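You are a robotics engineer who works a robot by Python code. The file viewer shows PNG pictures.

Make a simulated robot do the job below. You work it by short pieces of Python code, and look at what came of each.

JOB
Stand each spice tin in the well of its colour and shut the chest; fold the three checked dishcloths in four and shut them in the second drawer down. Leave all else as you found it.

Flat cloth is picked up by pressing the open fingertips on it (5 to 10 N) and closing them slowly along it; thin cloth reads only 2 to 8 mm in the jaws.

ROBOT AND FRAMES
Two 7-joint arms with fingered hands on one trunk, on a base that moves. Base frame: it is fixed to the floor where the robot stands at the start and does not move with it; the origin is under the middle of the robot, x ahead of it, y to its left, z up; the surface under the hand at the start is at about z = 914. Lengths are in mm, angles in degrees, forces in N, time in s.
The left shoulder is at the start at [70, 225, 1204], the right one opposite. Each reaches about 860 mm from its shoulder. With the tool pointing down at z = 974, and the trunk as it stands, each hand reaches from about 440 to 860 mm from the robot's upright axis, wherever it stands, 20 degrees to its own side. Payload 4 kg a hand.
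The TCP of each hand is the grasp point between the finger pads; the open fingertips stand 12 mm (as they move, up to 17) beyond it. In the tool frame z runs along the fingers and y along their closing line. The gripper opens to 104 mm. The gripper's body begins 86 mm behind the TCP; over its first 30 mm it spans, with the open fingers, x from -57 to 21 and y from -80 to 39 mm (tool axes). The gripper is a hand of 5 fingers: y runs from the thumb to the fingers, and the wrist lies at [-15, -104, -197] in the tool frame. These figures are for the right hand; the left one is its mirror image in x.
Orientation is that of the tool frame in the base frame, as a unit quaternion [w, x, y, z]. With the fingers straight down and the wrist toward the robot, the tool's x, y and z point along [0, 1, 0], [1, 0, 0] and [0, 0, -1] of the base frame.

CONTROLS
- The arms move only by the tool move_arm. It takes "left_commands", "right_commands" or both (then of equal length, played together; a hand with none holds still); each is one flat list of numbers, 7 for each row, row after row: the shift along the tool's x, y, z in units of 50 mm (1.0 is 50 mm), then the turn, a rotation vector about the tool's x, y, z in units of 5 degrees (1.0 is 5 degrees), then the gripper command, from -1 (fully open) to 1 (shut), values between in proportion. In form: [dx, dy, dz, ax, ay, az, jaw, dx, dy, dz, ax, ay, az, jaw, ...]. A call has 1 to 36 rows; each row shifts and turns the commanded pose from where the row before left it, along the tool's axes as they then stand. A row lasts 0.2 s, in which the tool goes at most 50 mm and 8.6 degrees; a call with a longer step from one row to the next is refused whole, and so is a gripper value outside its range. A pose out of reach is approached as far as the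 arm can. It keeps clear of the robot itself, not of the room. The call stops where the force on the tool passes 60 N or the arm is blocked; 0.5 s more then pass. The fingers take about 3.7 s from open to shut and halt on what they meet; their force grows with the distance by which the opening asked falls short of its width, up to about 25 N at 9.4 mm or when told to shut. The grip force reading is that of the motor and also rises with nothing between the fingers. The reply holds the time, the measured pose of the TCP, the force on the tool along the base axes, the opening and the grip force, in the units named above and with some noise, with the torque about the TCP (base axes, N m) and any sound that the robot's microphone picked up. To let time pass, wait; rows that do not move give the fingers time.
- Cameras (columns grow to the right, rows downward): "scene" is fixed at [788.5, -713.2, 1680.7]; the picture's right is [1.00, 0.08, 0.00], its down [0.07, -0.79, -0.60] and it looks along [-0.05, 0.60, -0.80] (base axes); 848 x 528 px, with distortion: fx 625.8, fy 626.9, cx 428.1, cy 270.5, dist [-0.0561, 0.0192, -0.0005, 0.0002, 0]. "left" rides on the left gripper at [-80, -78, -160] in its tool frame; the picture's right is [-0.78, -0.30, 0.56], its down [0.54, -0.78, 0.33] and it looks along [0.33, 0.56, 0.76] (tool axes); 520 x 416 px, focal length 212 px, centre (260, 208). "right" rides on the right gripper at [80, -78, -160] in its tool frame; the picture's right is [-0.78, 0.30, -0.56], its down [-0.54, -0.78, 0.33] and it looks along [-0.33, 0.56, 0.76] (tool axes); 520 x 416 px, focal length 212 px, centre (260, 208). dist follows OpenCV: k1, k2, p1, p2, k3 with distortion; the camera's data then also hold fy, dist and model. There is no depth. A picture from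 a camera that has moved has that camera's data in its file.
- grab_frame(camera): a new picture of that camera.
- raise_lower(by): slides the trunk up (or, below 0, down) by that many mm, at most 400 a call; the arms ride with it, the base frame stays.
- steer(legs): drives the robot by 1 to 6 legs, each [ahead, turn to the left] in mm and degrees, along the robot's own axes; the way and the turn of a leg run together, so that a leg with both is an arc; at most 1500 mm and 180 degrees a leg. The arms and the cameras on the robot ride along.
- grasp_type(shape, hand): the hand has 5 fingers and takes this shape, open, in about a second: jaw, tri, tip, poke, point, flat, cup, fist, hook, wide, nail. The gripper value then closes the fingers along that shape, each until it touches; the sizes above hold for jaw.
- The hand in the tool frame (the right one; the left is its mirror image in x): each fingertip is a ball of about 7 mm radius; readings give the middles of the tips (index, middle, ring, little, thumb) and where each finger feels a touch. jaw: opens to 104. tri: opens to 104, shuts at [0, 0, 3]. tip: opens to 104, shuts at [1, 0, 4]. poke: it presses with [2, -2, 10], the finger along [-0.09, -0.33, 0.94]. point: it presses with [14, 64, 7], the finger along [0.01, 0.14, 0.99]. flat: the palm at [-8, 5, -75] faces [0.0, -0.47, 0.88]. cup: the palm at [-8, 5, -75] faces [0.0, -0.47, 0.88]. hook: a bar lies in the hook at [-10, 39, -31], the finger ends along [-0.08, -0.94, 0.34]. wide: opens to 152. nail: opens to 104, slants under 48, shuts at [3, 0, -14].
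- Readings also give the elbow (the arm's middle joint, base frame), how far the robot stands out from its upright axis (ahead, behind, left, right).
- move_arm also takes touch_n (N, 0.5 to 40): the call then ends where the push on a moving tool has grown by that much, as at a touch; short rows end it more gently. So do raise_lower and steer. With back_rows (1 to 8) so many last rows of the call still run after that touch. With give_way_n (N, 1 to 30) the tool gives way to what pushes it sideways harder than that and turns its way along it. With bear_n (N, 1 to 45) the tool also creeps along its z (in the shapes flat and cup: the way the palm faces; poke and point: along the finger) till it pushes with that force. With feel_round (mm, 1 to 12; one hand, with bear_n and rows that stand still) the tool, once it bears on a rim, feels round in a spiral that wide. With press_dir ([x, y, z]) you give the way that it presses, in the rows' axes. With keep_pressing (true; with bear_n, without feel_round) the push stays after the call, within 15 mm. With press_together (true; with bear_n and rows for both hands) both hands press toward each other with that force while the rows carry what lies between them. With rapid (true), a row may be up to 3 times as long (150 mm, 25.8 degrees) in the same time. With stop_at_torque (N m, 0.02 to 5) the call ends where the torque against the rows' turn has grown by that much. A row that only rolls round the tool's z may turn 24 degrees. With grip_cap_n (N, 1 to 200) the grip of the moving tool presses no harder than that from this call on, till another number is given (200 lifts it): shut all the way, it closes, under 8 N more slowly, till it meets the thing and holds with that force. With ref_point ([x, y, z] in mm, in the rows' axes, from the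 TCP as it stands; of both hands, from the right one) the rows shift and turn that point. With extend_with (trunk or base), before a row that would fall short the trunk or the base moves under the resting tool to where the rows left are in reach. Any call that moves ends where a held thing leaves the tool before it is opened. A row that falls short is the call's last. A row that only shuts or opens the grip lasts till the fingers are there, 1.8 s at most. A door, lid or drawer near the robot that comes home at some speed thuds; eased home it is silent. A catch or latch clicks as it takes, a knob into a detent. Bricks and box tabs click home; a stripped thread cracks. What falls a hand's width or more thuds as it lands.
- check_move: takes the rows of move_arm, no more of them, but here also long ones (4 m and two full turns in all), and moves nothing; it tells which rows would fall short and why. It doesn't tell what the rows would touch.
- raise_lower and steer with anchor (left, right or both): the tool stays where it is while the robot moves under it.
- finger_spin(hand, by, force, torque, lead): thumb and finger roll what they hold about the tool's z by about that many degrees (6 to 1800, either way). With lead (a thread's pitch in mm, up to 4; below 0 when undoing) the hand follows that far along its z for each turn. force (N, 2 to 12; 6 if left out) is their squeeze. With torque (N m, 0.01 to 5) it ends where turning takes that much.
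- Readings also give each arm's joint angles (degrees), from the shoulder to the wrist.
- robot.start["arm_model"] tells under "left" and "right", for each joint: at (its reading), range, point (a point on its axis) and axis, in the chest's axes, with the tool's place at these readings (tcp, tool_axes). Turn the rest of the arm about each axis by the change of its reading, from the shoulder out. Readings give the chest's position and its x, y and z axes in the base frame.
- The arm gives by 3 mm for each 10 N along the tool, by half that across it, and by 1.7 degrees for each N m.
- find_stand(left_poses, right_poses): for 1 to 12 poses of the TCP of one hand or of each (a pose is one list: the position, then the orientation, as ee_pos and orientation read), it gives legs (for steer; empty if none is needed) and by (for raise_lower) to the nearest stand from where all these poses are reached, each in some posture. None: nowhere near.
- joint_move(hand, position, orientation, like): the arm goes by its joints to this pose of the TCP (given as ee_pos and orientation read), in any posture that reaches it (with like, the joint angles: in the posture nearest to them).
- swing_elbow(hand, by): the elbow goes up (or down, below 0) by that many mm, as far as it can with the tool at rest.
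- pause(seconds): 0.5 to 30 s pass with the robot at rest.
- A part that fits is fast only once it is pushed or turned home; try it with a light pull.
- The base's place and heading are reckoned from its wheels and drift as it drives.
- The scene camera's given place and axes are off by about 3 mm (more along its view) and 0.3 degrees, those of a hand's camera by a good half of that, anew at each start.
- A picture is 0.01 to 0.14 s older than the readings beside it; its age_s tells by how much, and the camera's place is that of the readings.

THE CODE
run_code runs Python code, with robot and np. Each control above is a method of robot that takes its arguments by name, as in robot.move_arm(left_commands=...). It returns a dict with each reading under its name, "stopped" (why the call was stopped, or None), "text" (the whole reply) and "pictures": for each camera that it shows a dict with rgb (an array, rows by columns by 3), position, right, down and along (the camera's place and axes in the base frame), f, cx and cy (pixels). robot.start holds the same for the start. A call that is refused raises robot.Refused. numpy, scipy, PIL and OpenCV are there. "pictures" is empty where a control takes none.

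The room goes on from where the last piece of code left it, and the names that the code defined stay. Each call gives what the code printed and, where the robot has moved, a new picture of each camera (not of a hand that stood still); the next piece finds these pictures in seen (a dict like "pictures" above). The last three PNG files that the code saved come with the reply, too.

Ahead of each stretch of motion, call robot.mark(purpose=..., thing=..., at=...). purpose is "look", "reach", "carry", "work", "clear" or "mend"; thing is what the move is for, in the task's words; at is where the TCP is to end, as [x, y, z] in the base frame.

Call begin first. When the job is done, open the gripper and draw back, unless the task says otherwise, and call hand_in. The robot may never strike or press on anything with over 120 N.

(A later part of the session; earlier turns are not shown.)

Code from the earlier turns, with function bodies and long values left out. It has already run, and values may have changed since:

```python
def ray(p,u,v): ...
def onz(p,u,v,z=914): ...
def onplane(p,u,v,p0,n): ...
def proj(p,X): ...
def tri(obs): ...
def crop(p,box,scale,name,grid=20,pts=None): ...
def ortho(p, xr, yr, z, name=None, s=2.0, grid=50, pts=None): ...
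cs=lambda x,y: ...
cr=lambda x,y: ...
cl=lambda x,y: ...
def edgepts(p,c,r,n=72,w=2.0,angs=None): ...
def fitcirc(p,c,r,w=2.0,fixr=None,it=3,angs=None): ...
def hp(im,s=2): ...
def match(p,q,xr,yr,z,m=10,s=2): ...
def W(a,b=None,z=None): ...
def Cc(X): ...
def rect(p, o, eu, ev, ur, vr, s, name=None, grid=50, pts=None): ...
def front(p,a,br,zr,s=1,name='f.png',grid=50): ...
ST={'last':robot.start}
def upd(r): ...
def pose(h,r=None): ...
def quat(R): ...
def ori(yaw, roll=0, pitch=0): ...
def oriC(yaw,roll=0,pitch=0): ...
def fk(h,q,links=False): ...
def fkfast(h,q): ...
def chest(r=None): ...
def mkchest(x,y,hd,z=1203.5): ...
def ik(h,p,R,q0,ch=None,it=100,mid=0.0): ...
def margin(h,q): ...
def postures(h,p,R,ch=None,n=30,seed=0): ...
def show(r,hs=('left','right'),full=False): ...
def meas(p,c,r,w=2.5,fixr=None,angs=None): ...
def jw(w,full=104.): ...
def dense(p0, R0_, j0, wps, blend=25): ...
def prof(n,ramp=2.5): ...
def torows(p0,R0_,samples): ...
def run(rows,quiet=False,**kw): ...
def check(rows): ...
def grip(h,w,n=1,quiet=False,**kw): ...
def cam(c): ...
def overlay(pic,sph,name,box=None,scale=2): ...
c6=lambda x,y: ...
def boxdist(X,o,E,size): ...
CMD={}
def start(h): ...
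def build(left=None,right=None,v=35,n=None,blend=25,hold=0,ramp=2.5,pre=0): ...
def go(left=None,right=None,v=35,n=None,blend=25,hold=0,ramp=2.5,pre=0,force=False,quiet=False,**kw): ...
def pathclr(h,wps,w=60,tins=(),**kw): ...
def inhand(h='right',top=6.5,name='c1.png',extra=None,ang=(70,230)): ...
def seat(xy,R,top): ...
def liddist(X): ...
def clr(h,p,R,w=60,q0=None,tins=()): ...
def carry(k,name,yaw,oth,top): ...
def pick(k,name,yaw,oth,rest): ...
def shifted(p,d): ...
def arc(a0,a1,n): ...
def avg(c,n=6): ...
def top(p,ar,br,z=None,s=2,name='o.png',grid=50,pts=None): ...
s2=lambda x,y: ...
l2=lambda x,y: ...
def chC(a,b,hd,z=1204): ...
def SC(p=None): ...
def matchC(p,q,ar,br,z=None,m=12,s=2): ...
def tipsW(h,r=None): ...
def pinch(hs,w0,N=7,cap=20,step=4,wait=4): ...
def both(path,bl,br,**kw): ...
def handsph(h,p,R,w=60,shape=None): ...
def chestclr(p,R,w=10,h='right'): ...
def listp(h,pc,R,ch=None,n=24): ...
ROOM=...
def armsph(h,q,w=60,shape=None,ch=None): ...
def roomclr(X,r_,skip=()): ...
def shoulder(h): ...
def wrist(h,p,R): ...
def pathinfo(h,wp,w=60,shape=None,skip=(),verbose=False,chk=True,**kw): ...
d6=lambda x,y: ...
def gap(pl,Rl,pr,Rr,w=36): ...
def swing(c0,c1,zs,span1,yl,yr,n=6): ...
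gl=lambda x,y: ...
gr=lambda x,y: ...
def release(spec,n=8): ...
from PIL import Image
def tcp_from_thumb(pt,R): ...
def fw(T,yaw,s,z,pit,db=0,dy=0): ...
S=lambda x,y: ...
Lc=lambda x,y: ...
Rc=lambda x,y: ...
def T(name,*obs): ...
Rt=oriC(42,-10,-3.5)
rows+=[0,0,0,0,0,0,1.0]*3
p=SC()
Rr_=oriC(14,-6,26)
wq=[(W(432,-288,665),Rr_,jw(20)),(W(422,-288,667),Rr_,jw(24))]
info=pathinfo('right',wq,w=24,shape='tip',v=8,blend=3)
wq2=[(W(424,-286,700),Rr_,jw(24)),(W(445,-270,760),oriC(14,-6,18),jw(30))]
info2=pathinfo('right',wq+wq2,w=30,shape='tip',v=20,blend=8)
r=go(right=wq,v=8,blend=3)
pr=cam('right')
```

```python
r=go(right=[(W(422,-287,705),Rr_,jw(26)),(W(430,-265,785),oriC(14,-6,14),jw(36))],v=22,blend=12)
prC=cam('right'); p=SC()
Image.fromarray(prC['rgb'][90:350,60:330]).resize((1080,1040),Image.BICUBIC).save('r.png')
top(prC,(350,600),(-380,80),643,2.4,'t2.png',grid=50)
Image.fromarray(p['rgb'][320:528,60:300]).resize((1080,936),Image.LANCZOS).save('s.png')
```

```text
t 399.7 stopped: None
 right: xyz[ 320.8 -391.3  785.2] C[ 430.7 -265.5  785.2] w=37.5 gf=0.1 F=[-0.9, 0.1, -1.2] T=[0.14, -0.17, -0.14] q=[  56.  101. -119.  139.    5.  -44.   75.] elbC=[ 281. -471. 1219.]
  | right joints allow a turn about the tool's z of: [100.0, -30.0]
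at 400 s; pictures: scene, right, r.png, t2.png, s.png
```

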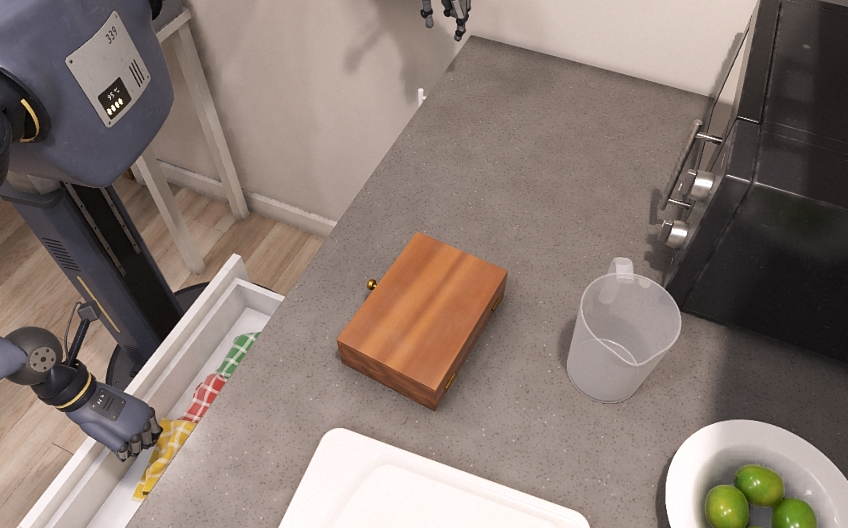

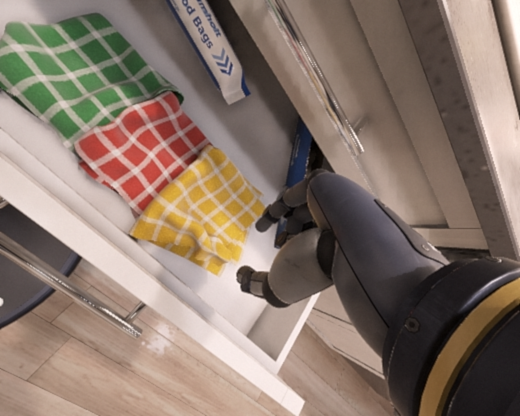

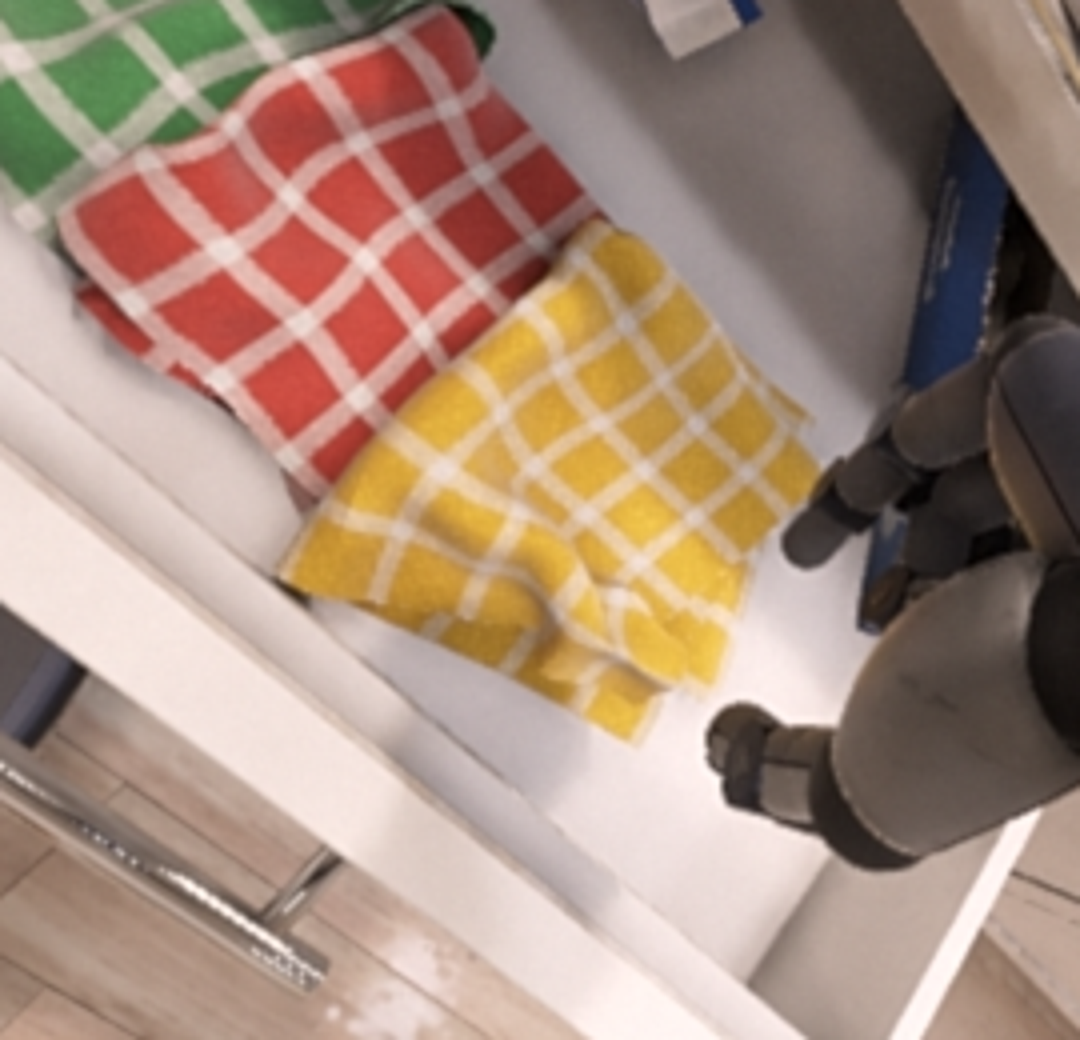

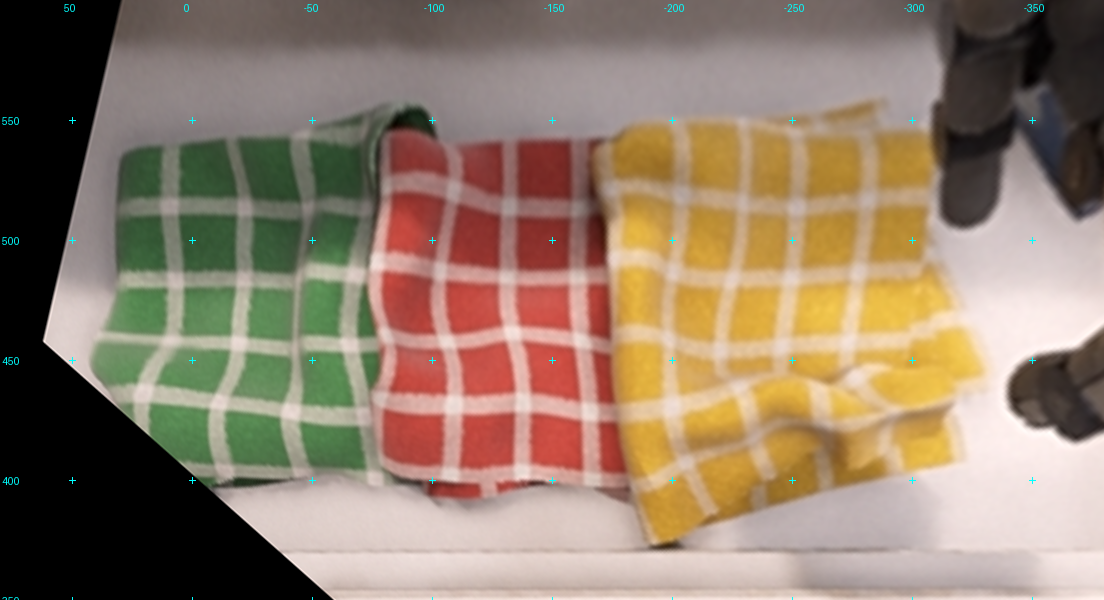

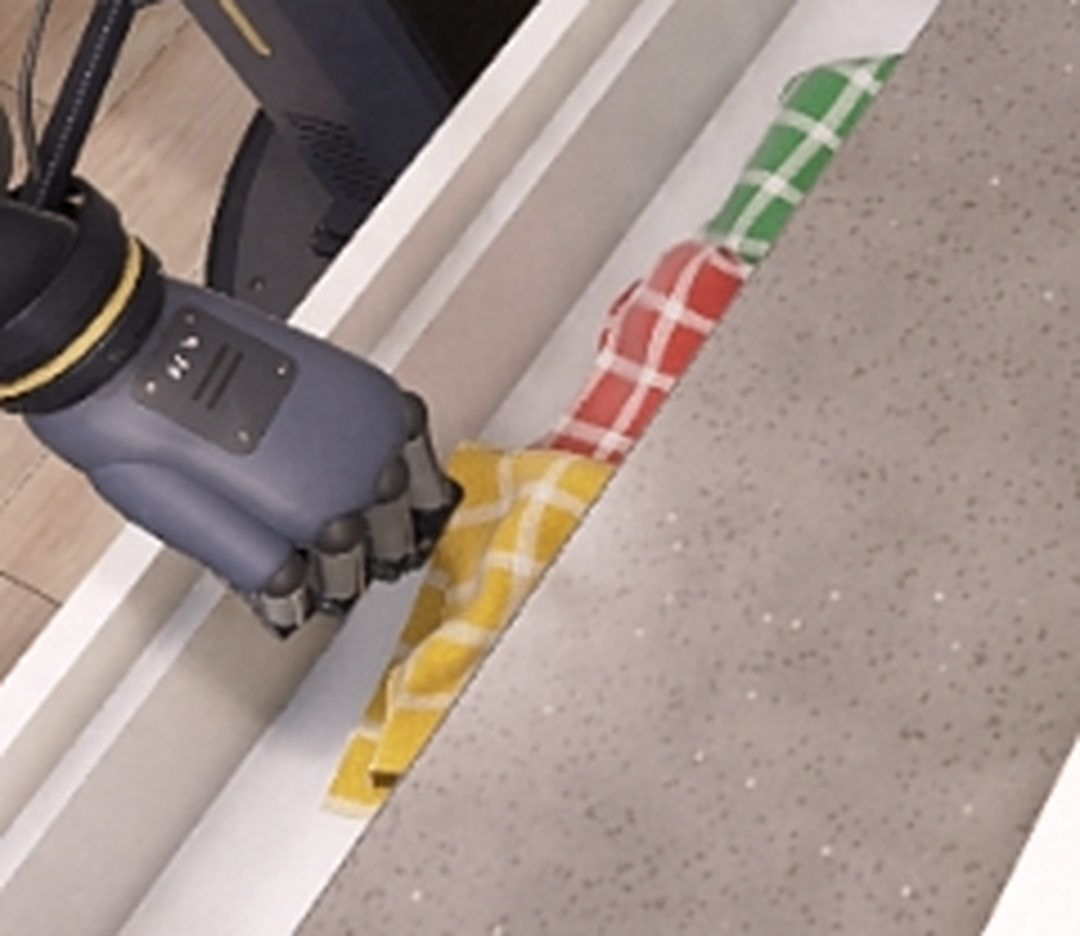

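```python
print({k:(np.round(v[0]).tolist(),np.round(v[1]).tolist()) if hasattr(v,'__len__') else v for k,v in ROOM.items()})
Rp=oriC(10,0,-66)
wa=[(W(375,-250,795),oriC(14,-3,-12),1.0),(W(305,-220,775),oriC(12,0,-48),1.0),(W(305,-200,724),Rp,1.0),(W(322,-200,722),Rp,1.0)]
print(pathinfo('right',wa,w=0,shape='tip',v=34,blend=25,verbose=True))
wb=[(W(611,-200,722),Rp,None)]
rows,sam=build(right=wa+wb,v=45,blend=25)
q=np.array(ST['last']['right_joint angles'])
for p_,R_,_ in sam['right']:
    q,err,pts=ik('right',p_,R_,q,it=12,mid=1.0)
    if Cc(p_)[0]>330 and Cc(p_)[2]<730:
        X,r_,_,_=armsph('right',q,0,'tip'); c=roomclr(X,r_,())
        print(Cc(p_).round(),q.round(),Cc(pts[3]).round(),{k:c[k] for k in('counter','cab','handles')})
print(check(rows))
```

```text
{'counter': ([578, -1200, 892], [650, 1935, 23]), 'cab': ([605, -1200, 0], [600, 1935, 900]), 'fridge': ([538, 133, 0], [100, 600, 862]), 'handles': ([575, -280, 808], [45, 204, 14]), 'front2': ([342, -478, 597], [20, 600, 147]), 'bar2': ([298, -280, 663], [14, 204, 14]), 'sideL': ([360.0, 81.0, 610.0], [260.0, 14.0, 101.0]), 'sideR': ([360.0, -451.0, 610.0], [260.0, 14.0, 101.0]), 'inner': ([360, -450, 610], [15.0, 545.0, 101.0])}
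[ 427. -264.  786.] 0 [  53.  101. -119.  139.   -1.  -43.   80.] [ 279. -471. 1223.] {'counter': 103, 'cab': 128, 'fridge': 350, 'handles': 100, 'front2': 62, 'bar2': 144, 'sideL': 333, 'sideR': 178, 'inner': 78, 'chest': 293}
[ 417. -262.  788.] 0 [  51.  103. -122.  140.  -16.  -42.   90.] [ 273. -471. 1229.] {'counter': 117, 'cab': 142, 'fridge': 363, 'handles': 112, 'front2': 56, 'bar2': 138, 'sideL': 333, 'sideR': 181, 'inner': 75, 'chest': 304}
[ 405. -258.  790.] 0 [  49.  103. -129.  140.  -37.  -44.  104.] [ 268. -471. 1233.] {'counter': 137, 'cab': 158, 'fridge': 377, 'handles': 128, 'front2': 48, 'bar2': 132, 'sideL': 332, 'sideR': 185, 'inner': 72, 'chest': 319}
[ 392. -255.  792.] 0 [  46.  102. -134.  139.  -55.  -49.  117.] [ 272. -471. 1231.] {'counter': 157, 'cab': 174, 'fridge': 380, 'handles': 145, 'front2': 42, 'bar2': 126, 'sideL': 331, 'sideR': 189, 'inner': 71, 'chest': 331}
[ 379. -251.  794.] 0 [  41.   98. -138.  136.  -69.  -59.  127.] [ 288. -471. 1219.] {'counter': 173, 'cab': 191, 'fridge': 383, 'handles': 162, 'front2': 39, 'bar2': 120, 'sideL': 329, 'sideR': 191, 'inner': 71, 'chest': 343}
[ 367. -247.  793.] 0 [  34.   92. -139.  133.  -77.  -72.  132.] [ 312. -468. 1191.] {'counter': 188, 'cab': 208, 'fridge': 386, 'handles': 179, 'front2': 36, 'bar2': 113, 'sideL': 325, 'sideR': 191, 'inner': 69, 'chest': 356}
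[ 355. -242.  789.] 0 [  25.   84. -137.  128.  -82.  -85.  134.] [ 328. -462. 1153.] {'counter': 204, 'cab': 224, 'fridge': 389, 'handles': 195, 'front2': 32, 'bar2': 106, 'sideL': 320, 'sideR': 191, 'inner': 66, 'chest': 369}
[ 344. -237.  786.] 0 [  16.   78. -133.  123.  -86.  -95.  135.] [ 330. -454. 1117.] {'counter': 221, 'cab': 241, 'fridge': 394, 'handles': 211, 'front2': 28, 'bar2': 99, 'sideL': 314, 'sideR': 192, 'inner': 65, 'chest': 383}
[ 332. -232.  783.] 0 [   7.   72. -127.  117.  -90. -103.  135.] [ 321. -446. 1087.] {'counter': 237, 'cab': 257, 'fridge': 398, 'handles': 227, 'front2': 27, 'bar2': 93, 'sideL': 309, 'sideR': 194, 'inner': 65, 'chest': 397}
[ 321. -227.  779.] 0 [  -0.   68. -121.  111.  -94. -108.  136.] [ 306. -438. 1061.] {'counter': 254, 'cab': 270, 'fridge': 404, 'handles': 241, 'front2': 30, 'bar2': 88, 'sideL': 305, 'sideR': 198, 'inner': 67, 'chest': 412}
[ 310. -222.  775.] 0 [ -11.   64. -110.  105.  -99. -111.  136.] [ 279. -432. 1045.] {'counter': 271, 'cab': 281, 'fridge': 407, 'handles': 253, 'front2': 35, 'bar2': 83, 'sideL': 301, 'sideR': 202, 'inner': 70, 'chest': 426}
[ 305. -216.  764.] 0 [ -20.   59.  -98.   97. -104. -111.  138.] [ 247. -422. 1029.] {'counter': 283, 'cab': 286, 'fridge': 404, 'handles': 259, 'front2': 31, 'bar2': 71, 'sideL': 294, 'sideR': 202, 'inner': 65, 'chest': 436}
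[ 305. -209.  747.] 0 [ -26.   53.  -87.   88. -109. -112.  142.] [ 218. -406. 1009.] {'counter': 293, 'cab': 286, 'fridge': 399, 'handles': 262, 'front2': 24, 'bar2': 54, 'sideL': 285, 'sideR': 201, 'inner': 55, 'chest': 441}
[ 305. -202.  730.] 0 [ -30.   46.  -77.   78. -115. -112.  147.] [ 188. -383.  990.] {'counter': 302, 'cab': 287, 'fridge': 394, 'handles': 267, 'front2': 24, 'bar2': 37, 'sideL': 277, 'sideR': 202, 'inner': 48, 'chest': 446}
[ 314. -200.  723.] 0 [ -30.   44.  -74.   75. -116. -112.  149.] [ 183. -373.  981.] {'counter': 298, 'cab': 278, 'fridge': 387, 'handles': 260, 'front2': 15, 'bar2': 30, 'sideL': 273, 'sideR': 199, 'inner': 36, 'chest': 440}
[ 322. -200.  722.] 0 [ -29.   44.  -74.   75. -115. -111.  149.] [ 187. -375.  981.] {'counter': 292, 'cab': 270, 'fridge': 383, 'handles': 253, 'front2': 7, 'bar2': 24, 'sideL': 272, 'sideR': 196, 'inner': 29, 'chest': 434}
(16, 257, 534, {'counter': 103, 'cab': 128, 'fridge': 350, 'handles': 100, 'front2': 7, 'bar2': 24, 'sideL': 272, 'sideR': 178, 'inner': 29, 'chest': 293}, True)
[ 351. -200.  722.] [ -27.   46.  -73.   77. -114. -108.  149.] [ 200. -380.  983.] {'counter': 267, 'cab': 241, 'handles': 226}
[ 395. -200.  722.] [ -24.   48.  -71.   80. -112. -103.  149.] [ 219. -386.  985.] {'counter': 228, 'cab': 197, 'handles': 185}
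[ 439. -200.  722.] [ -20.   50.  -70.   82. -110.  -99.  150.] [ 237. -390.  986.] {'counter': 192, 'cab': 153, 'handles': 146}
[ 484. -200.  722.] [ -16.   51.  -69.   82. -107.  -94.  151.] [ 254. -391.  985.] {'counter': 159, 'cab': 108, 'handles': 109}
[ 528. -200.  722.] [ -12.   51.  -67.   82. -105.  -89.  152.] [ 271. -389.  984.] {'counter': 132, 'cab': 64, 'handles': 69}
[ 572. -200.  722.] [  -7.   51.  -66.   80. -104.  -84.  154.] [ 288. -385.  980.] {'counter': 116, 'cab': 20, 'handles': 36}
[ 600. -200.  722.] [  -4.   50.  -66.   78. -103.  -81.  155.] [ 300. -381.  977.] {'counter': 113, 'cab': -8, 'handles': 29}
[ 611. -200.  722.] [  -3.   50.  -66.   77. -102.  -80.  156.] [ 304. -379.  976.] {'counter': 110, 'cab': -8, 'handles': 29}
True
at 400 s; pictures: scene
```

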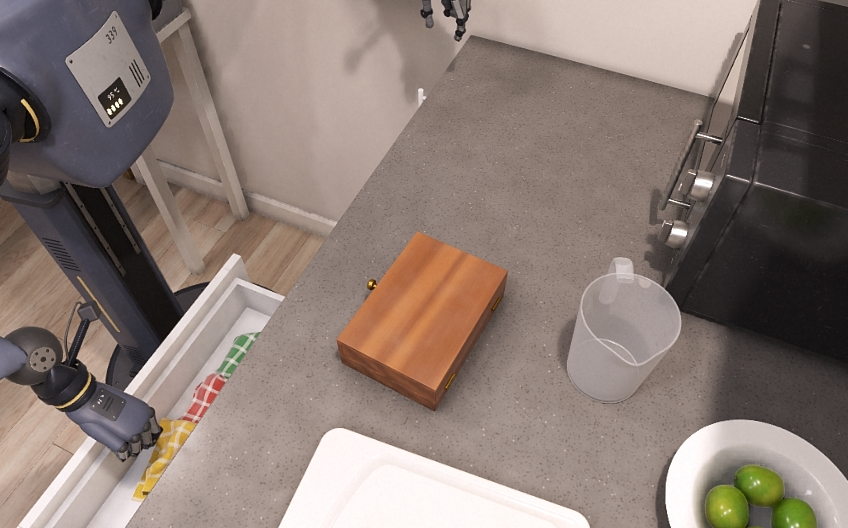

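```python
Rp0=oriC(16,0,-52); Rp1=oriC(12,0,-64)
wa=[(W(375,-250,797),oriC(15,-3,-10),1.0),(W(305,-222,778),oriC(16,0,-40),1.0),(W(303,-200,726),Rp0,1.0),(W(314,-200,722),Rp0,1.0)]
rows,sam=build(right=wa+[(W(606,-200,722),Rp1,None)],v=45,blend=25)
q=np.array(ST['last']['right_joint angles']); qs=[]
for p_,R_,_ in sam['right']:
    q,err,pts=ik('right',p_,R_,q,it=12,mid=1.0); qs.append(q)
print(np.min(qs,0).round(),np.max(qs,0).round(),check(rows))
info=pathinfo('right',wa,w=10,shape='tip',v=34,blend=25); print(info)
assert info[4] and info[3]['front2']>8
robot.mark(purpose="reach", thing="second drawer down", at=[float(x) for x in W(326,-200,722)])
r=go(right=wa,v=34,blend=25)
pr=cam('right'); p=SC()
print([Cc(t).round(1) for t in tipsW('right')])
Image.fromarray(pr['rgb']).resize((1040,832),Image.LANCZOS).save('r.png')
```

```text
[ -12.   54. -141.   79. -101. -111.   81.] [ 53. 104. -79. 140.  -4. -42. 155.] True
(14, 256, 487, {'counter': 103, 'cab': 127, 'fridge': 350, 'handles': 98, 'front2': 11, 'bar2': 26, 'sideL': 271, 'sideR': 177, 'inner': 34, 'chest': 292}, True)
t 402.9 stopped: None
 right: xyz[ 231.5 -290.6  721.9] C[ 313.5 -199.4  721.9] w=0.0 gf=2.7 F=[-0.8, 0.4, -0.9] T=[0.18, -0.15, -0.16] q=[  -8.   53. -110.   88.  -99. -112.  141.] elbC=[ 272. -398.  994.]
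  | right joints allow a turn about the tool's z of: [40.0, -130.0]
[array([ 318.5, -195.7,  722.5]), array([ 273.4, -220.1,  751.5]), array([ 271.1, -238. ,  754.7]), array([ 270. , -250.6,  756.8]), array([ 311.6, -200.1,  714.5])]
at 403 s; pictures: scene, right, r.png
```

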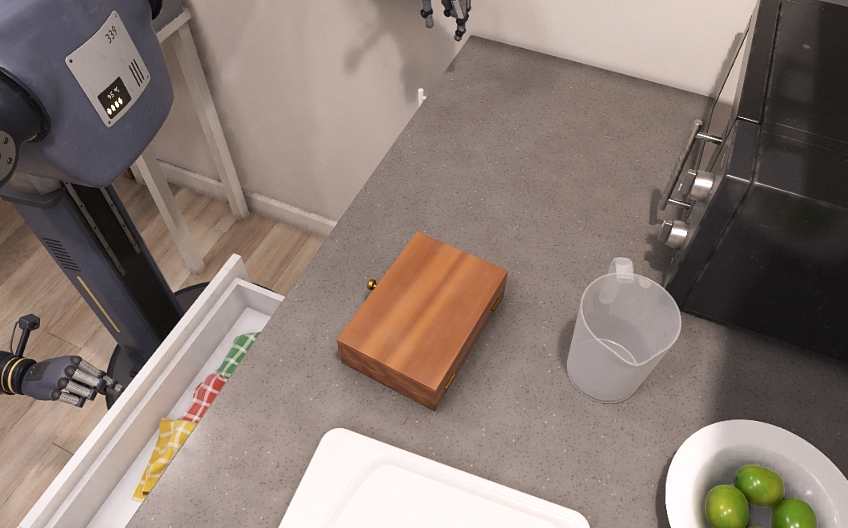

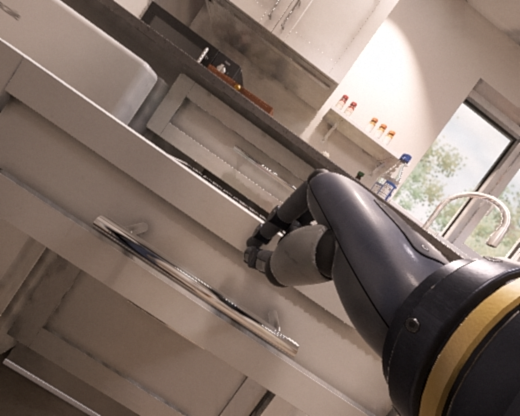

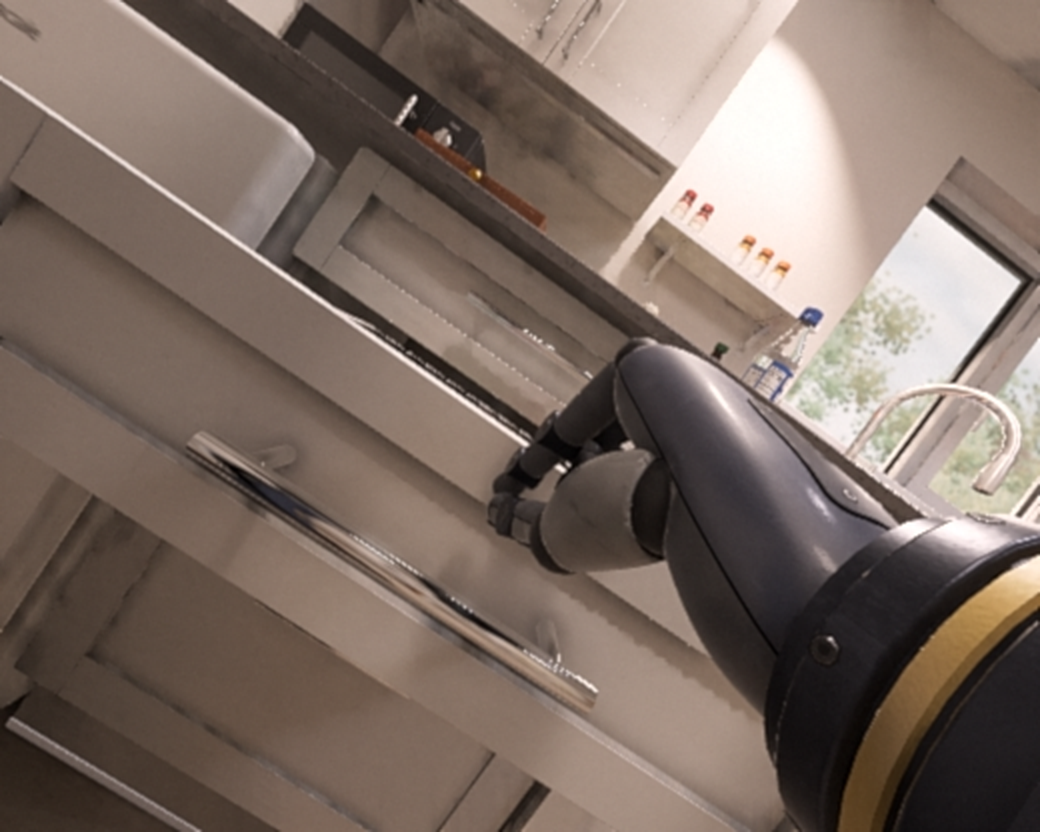

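```python
front(pr,343,(-400,0),(600,800),s=2.5,name='f1.png',grid=20)
robot.mark(purpose="work", thing="second drawer down", at=[float(x) for x in W(610,-200,722)])
Rp1=oriC(14,0,-62)
r=go(right=[(W(583,-200,723),Rp1,None)],v=26,ramp=5)
pr=cam('right'); p=SC()
print([Cc(t).round(1) for t in tipsW('right')][::4])
Image.fromarray(pr['rgb']).resize((1040,832),Image.LANCZOS).save('r.png')
```

```text
t 406.1 stopped: None
 right: xyz[ 484.  -379.   723.1] C[ 581.  -200.8  723.1] w=3.5 gf=3.0 F=[-4.2, 2.3, -1.5] T=[0.08, -0.05, -0.33] q=[  6.  56. -84.  83. -96. -86. 155.] elbC=[ 332. -396. 1004.]
  | right_touch: [[-1.6, 0.9, 7.6], -, -, -, -]
  | right joints allow a turn about the tool's z of: [40.0, -130.0]
[array([ 583.7, -196.9,  723.3]), array([ 578.7, -202.1,  714. ])]
at 406 s; pictures: scene, right, f1.png, r.png
```

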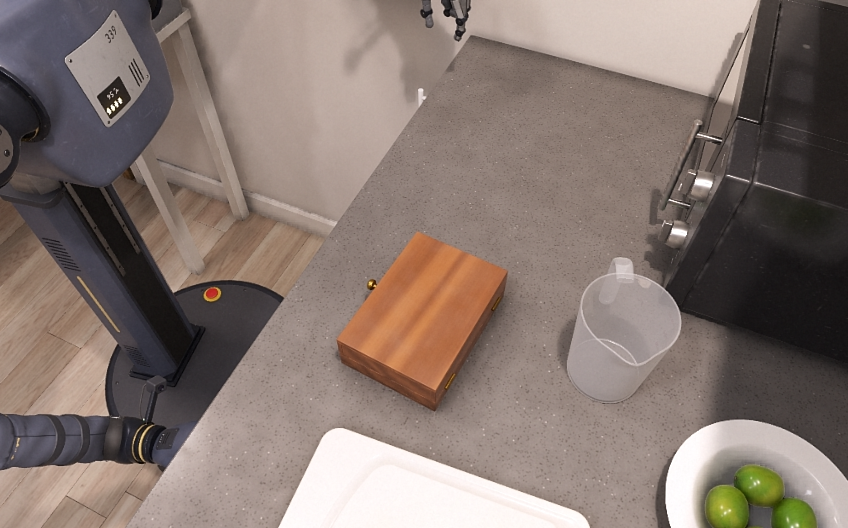

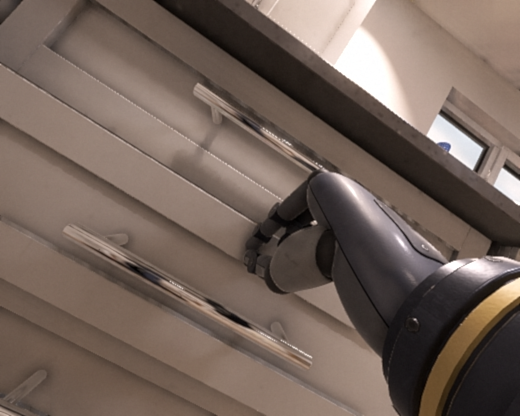

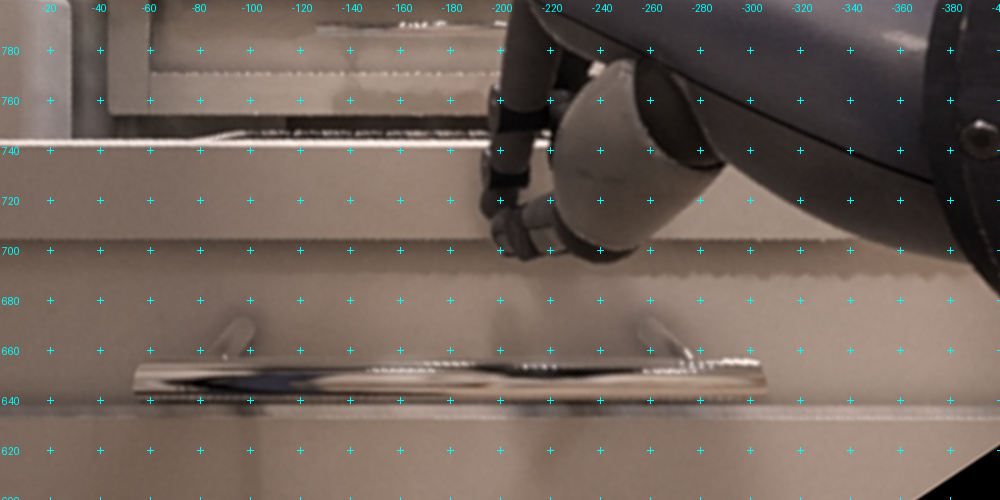

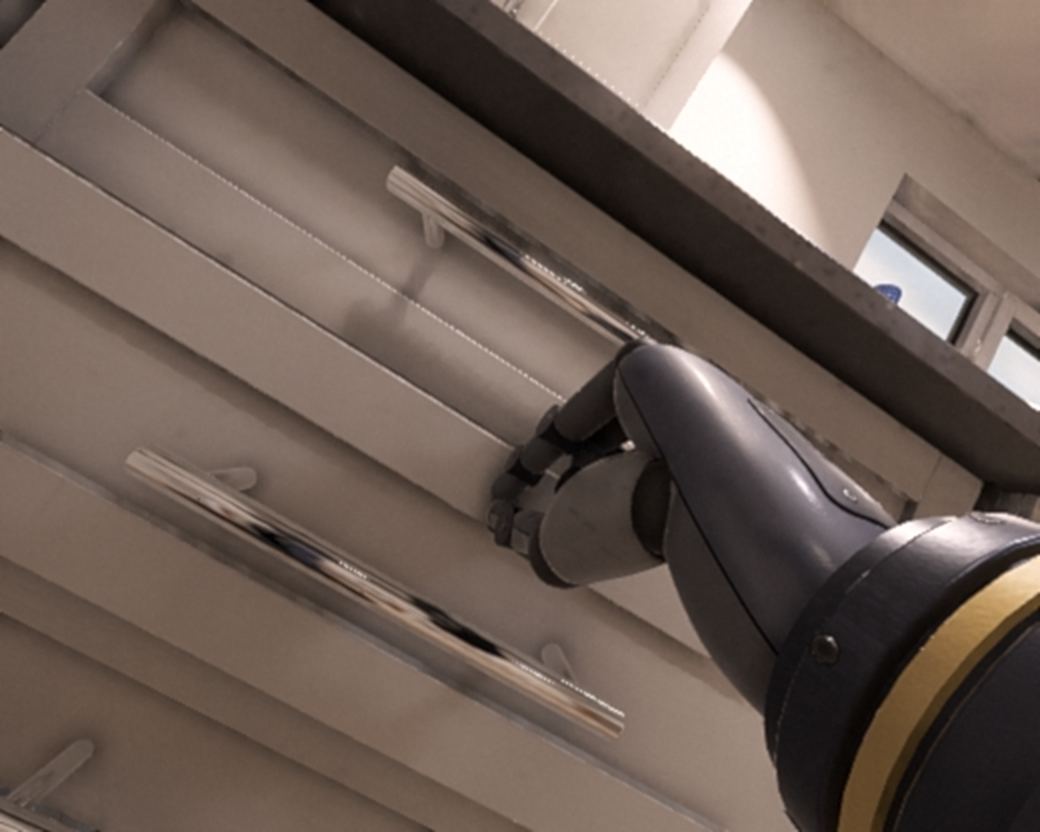

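```python
CMD.clear()
r=go(right=[(W(621,-200,723),Rp1,None)],v=4,ramp=1,touch_n=9)
print(r['text'][-600:])
pr=cam('right'); p=SC()
print([Cc(t).round(1) for t in tipsW('right')][::4])
Image.fromarray(pr['rgb']).resize((1040,832),Image.LANCZOS).save('r.png'); prD=pr
```

```text
t 408.7 stopped: stopped in row 11 (right hand): the force on the tool changed by as much as was asked; the commanded pose now lies on the row's line, as far along as the tool got
 right: xyz[ 512.7 -388.2  724.1] C[ 611.2 -200.1  724.1] w=4.0 gf=3.1 F=[-3.0, 0.3, -2.6] T=[0.27, -0.34, -0.08] q=[ 10.  56. -85.  80. -94. -83. 156.] elbC=[ 345. -392. 1004.]
  | right_touch: [[-0.7, 0.2, 6.7], -, -, -, -]
  | right joints allow a turn about the tool's z of: [40.0, -180.0]
  | heard: click
  | stopped in row 11 (right hand): the force on the tool changed by as much as was asked; the commanded pose now lies on the row's line, as far along as the tool got
-]
right_joint angles: [9.8, 55.5, -85.2, 80.5, -93.9, -83.2, 156.3]
right_elbow: [199.0, -483.0, 1004.0]
right joints allow a turn about the tool's z of: [40.0, -180.0]
trunk travel left (down, up): [-699.0, 241.0]
robot x, y, heading: [170.1, 12.7, -8.7]
stands out: [560.0, 270.0, 610.0, 550.0]
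chest position: [168.9, 13.6, 1203.8]
chest axes: [[0.988, -0.1543, 0.0005], [0.1543, 0.988, -0.0001], [-0.0004, 0.0002, 1.0]]
heard: click
stopped in row 11 (right hand): the force on the tool changed by as much as was asked; the commanded pose now lies on the row's line, as far along as the tool got
[array([ 614.5, -197.3,  725.3]), array([ 608.4, -200.7,  714.1])]
at 409 s; pictures: scene, right, r.png
```

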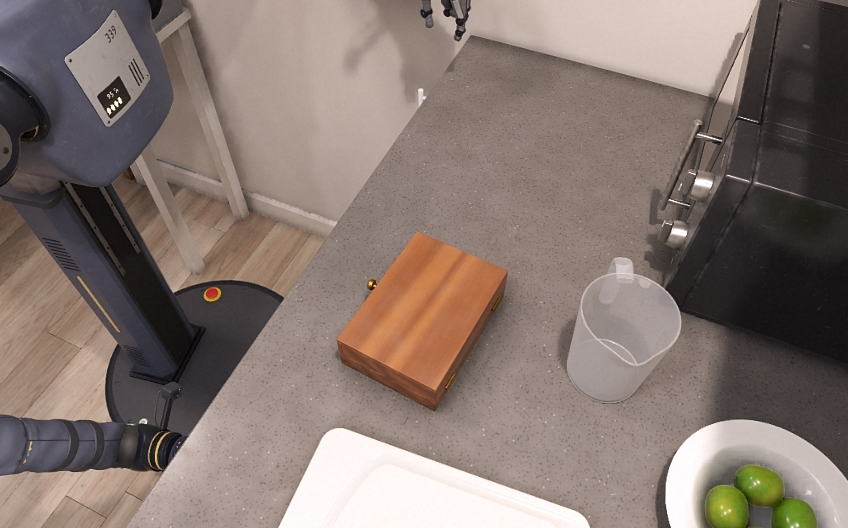

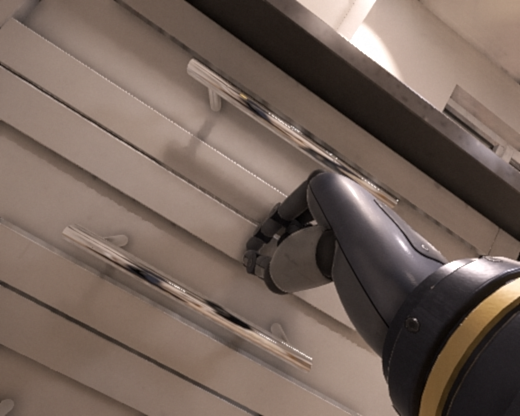

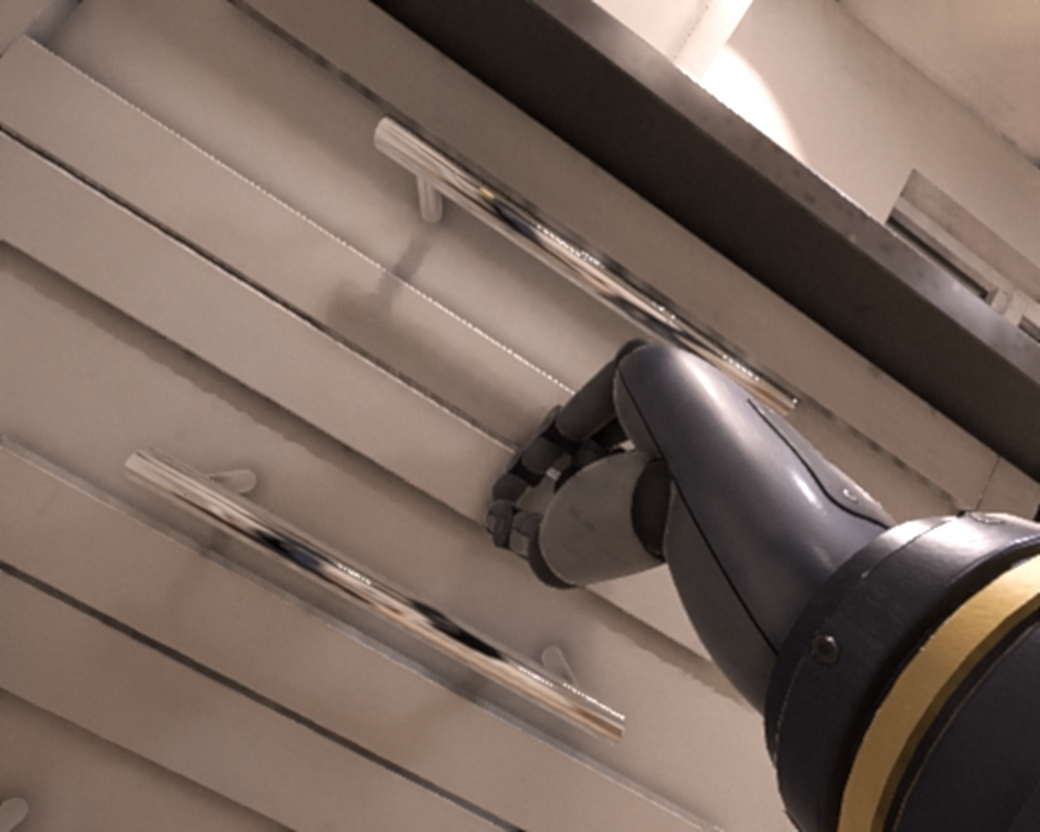

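```python
CMD.clear()
wq=[(W(540,-205,732),oriC(14,0,-58),jw(10)),(W(440,-225,790),oriC(14,0,-42),jw(70))]
info=pathinfo('right',wq,w=10,shape='tip',v=30,blend=30); print(info)
robot.mark(purpose="clear", thing="second drawer down", at=[float(x) for x in wq[-1][0]])
r=go(right=wq,v=30,blend=30,hold=2)
prE=cam('right'); p=SC(); pl=cam('left')
front(prE,622,(-520,180),(480,930),s=1.6,name='f1.png',grid=50)
front(prD,622,(-520,180),(480,930),s=1.6,name='f2.png',grid=50)
Image.fromarray(p['rgb']).resize((1272,792),Image.LANCZOS).save('s.png')
```

```text
(9, 369, 510, {'counter': 104, 'cab': -8, 'fridge': 307, 'handles': 21, 'front2': -39, 'bar2': 34, 'sideL': 225, 'sideR': 119, 'inner': -17, 'chest': 212}, True)
t 411.1 stopped: None
 right: xyz[ 344.  -356.2  789.7] C[ 441.2 -224.8  789.7] w=73.5 gf=0.1 F=[-0.4, 0.5, -1.7] T=[0.07, -0.19, -0.28] q=[ -6.  78. -92. 117. -91. -86. 140.] elbC=[ 310. -458. 1119.]
  | left_mean force: [-1.51, 0.35, -0.34]
  | right_mean force: [-0.4, 0.64, -1.65]
  | right joints allow a turn about the tool's z of: [140.0, -190.0]
at 411 s; pictures: scene, right, f1.png, f2.png, s.png
```

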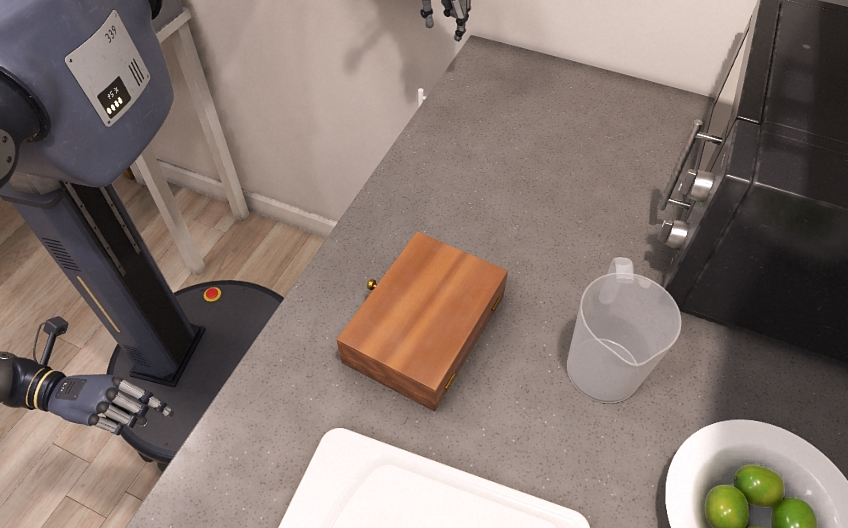

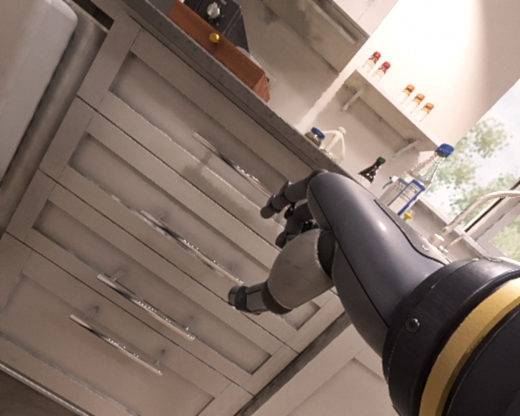

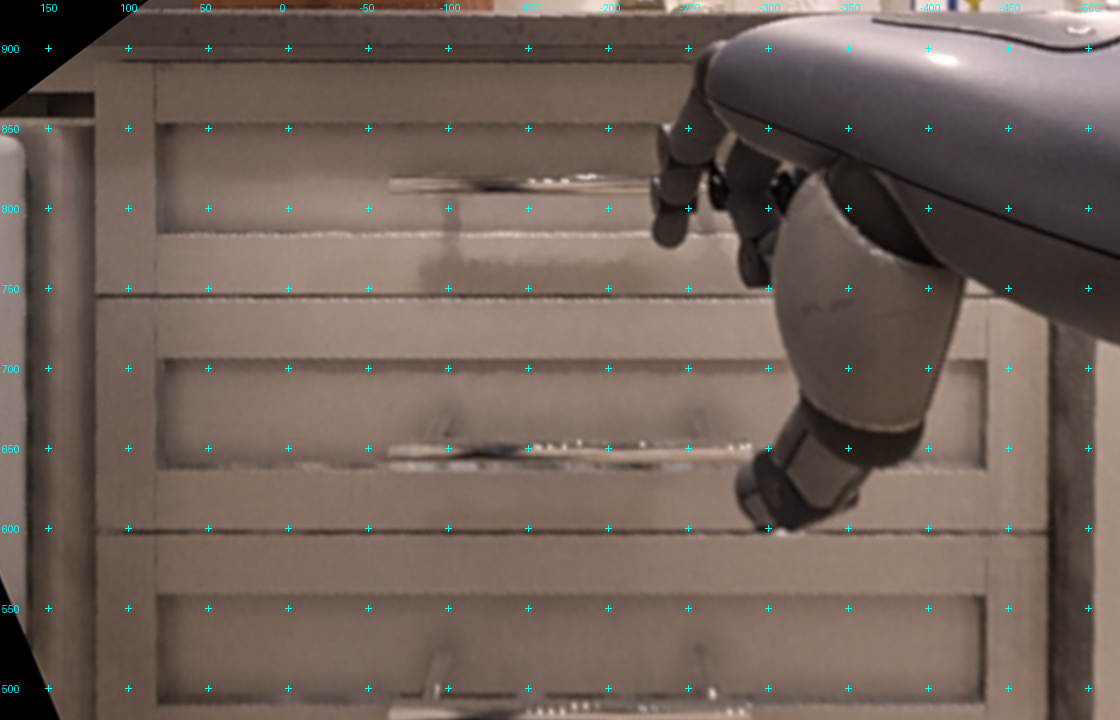

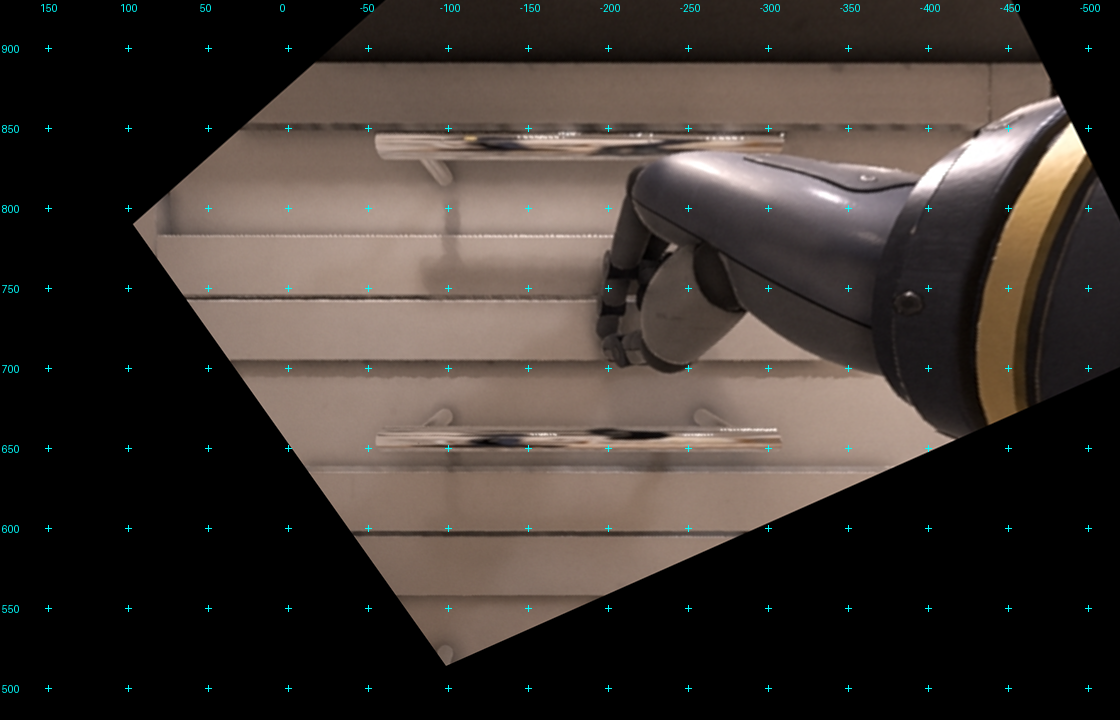

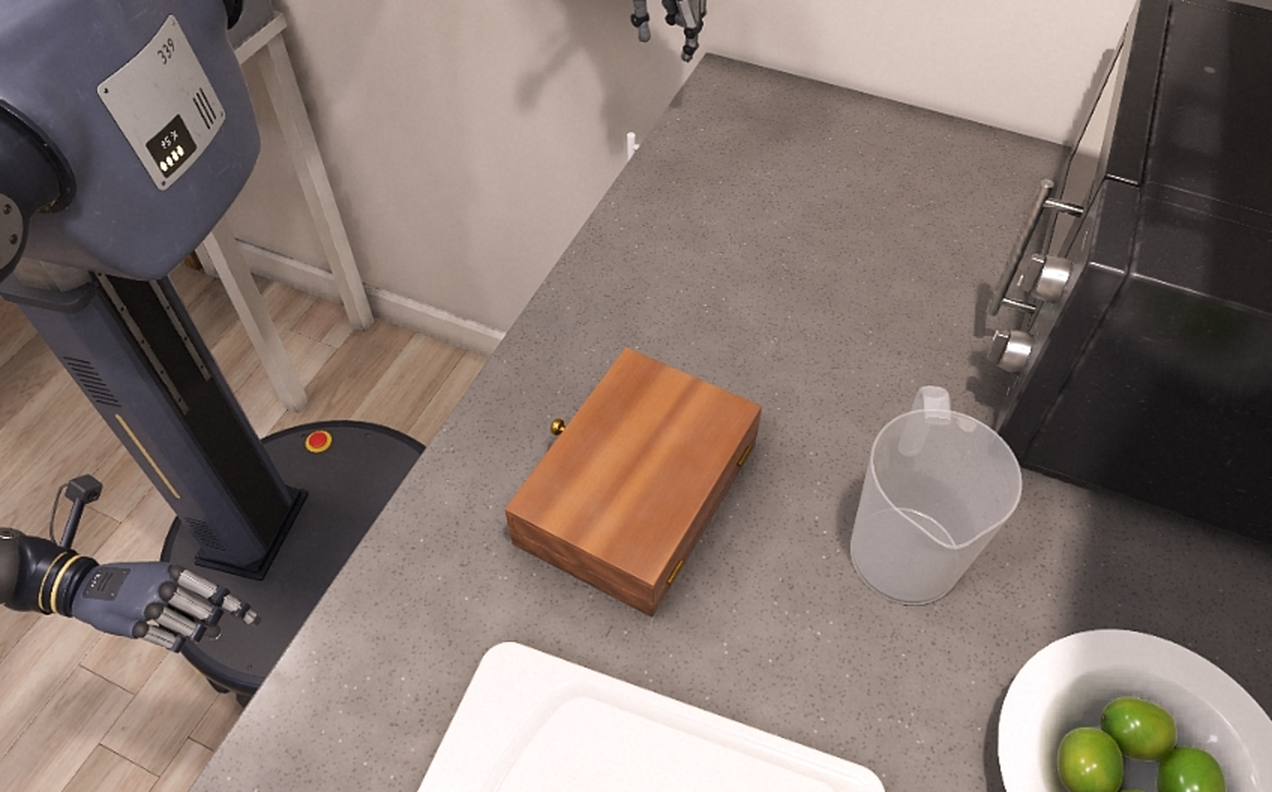

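```python
s0=robot.start['pictures']['scene']['rgb']; s1=p['rgb']
Image.fromarray(np.vstack([s0,s1])).save('cmp.png')
print(ST['last']['left_grip_width'],ST['last']['right_grip_width'])
```

```text
49.2 73.5
at 411 s; pictures: cmp.png
```

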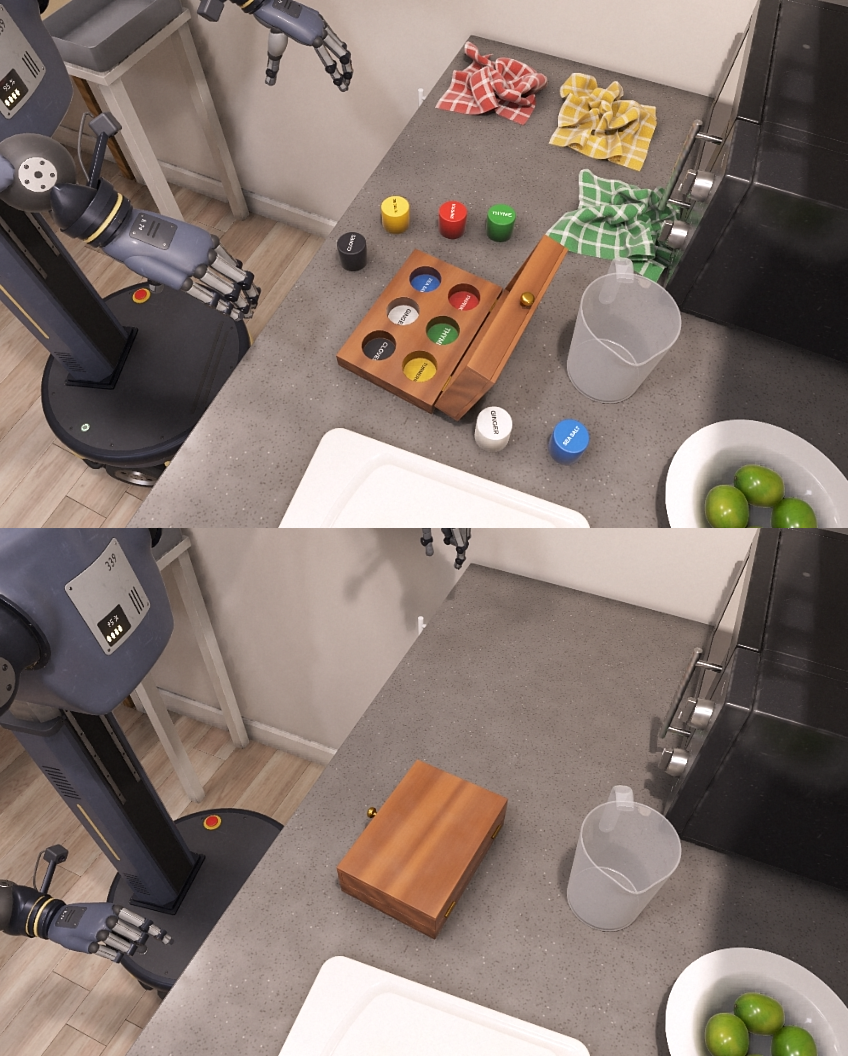

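Request:
hand_in()

```text
Handed in.
```

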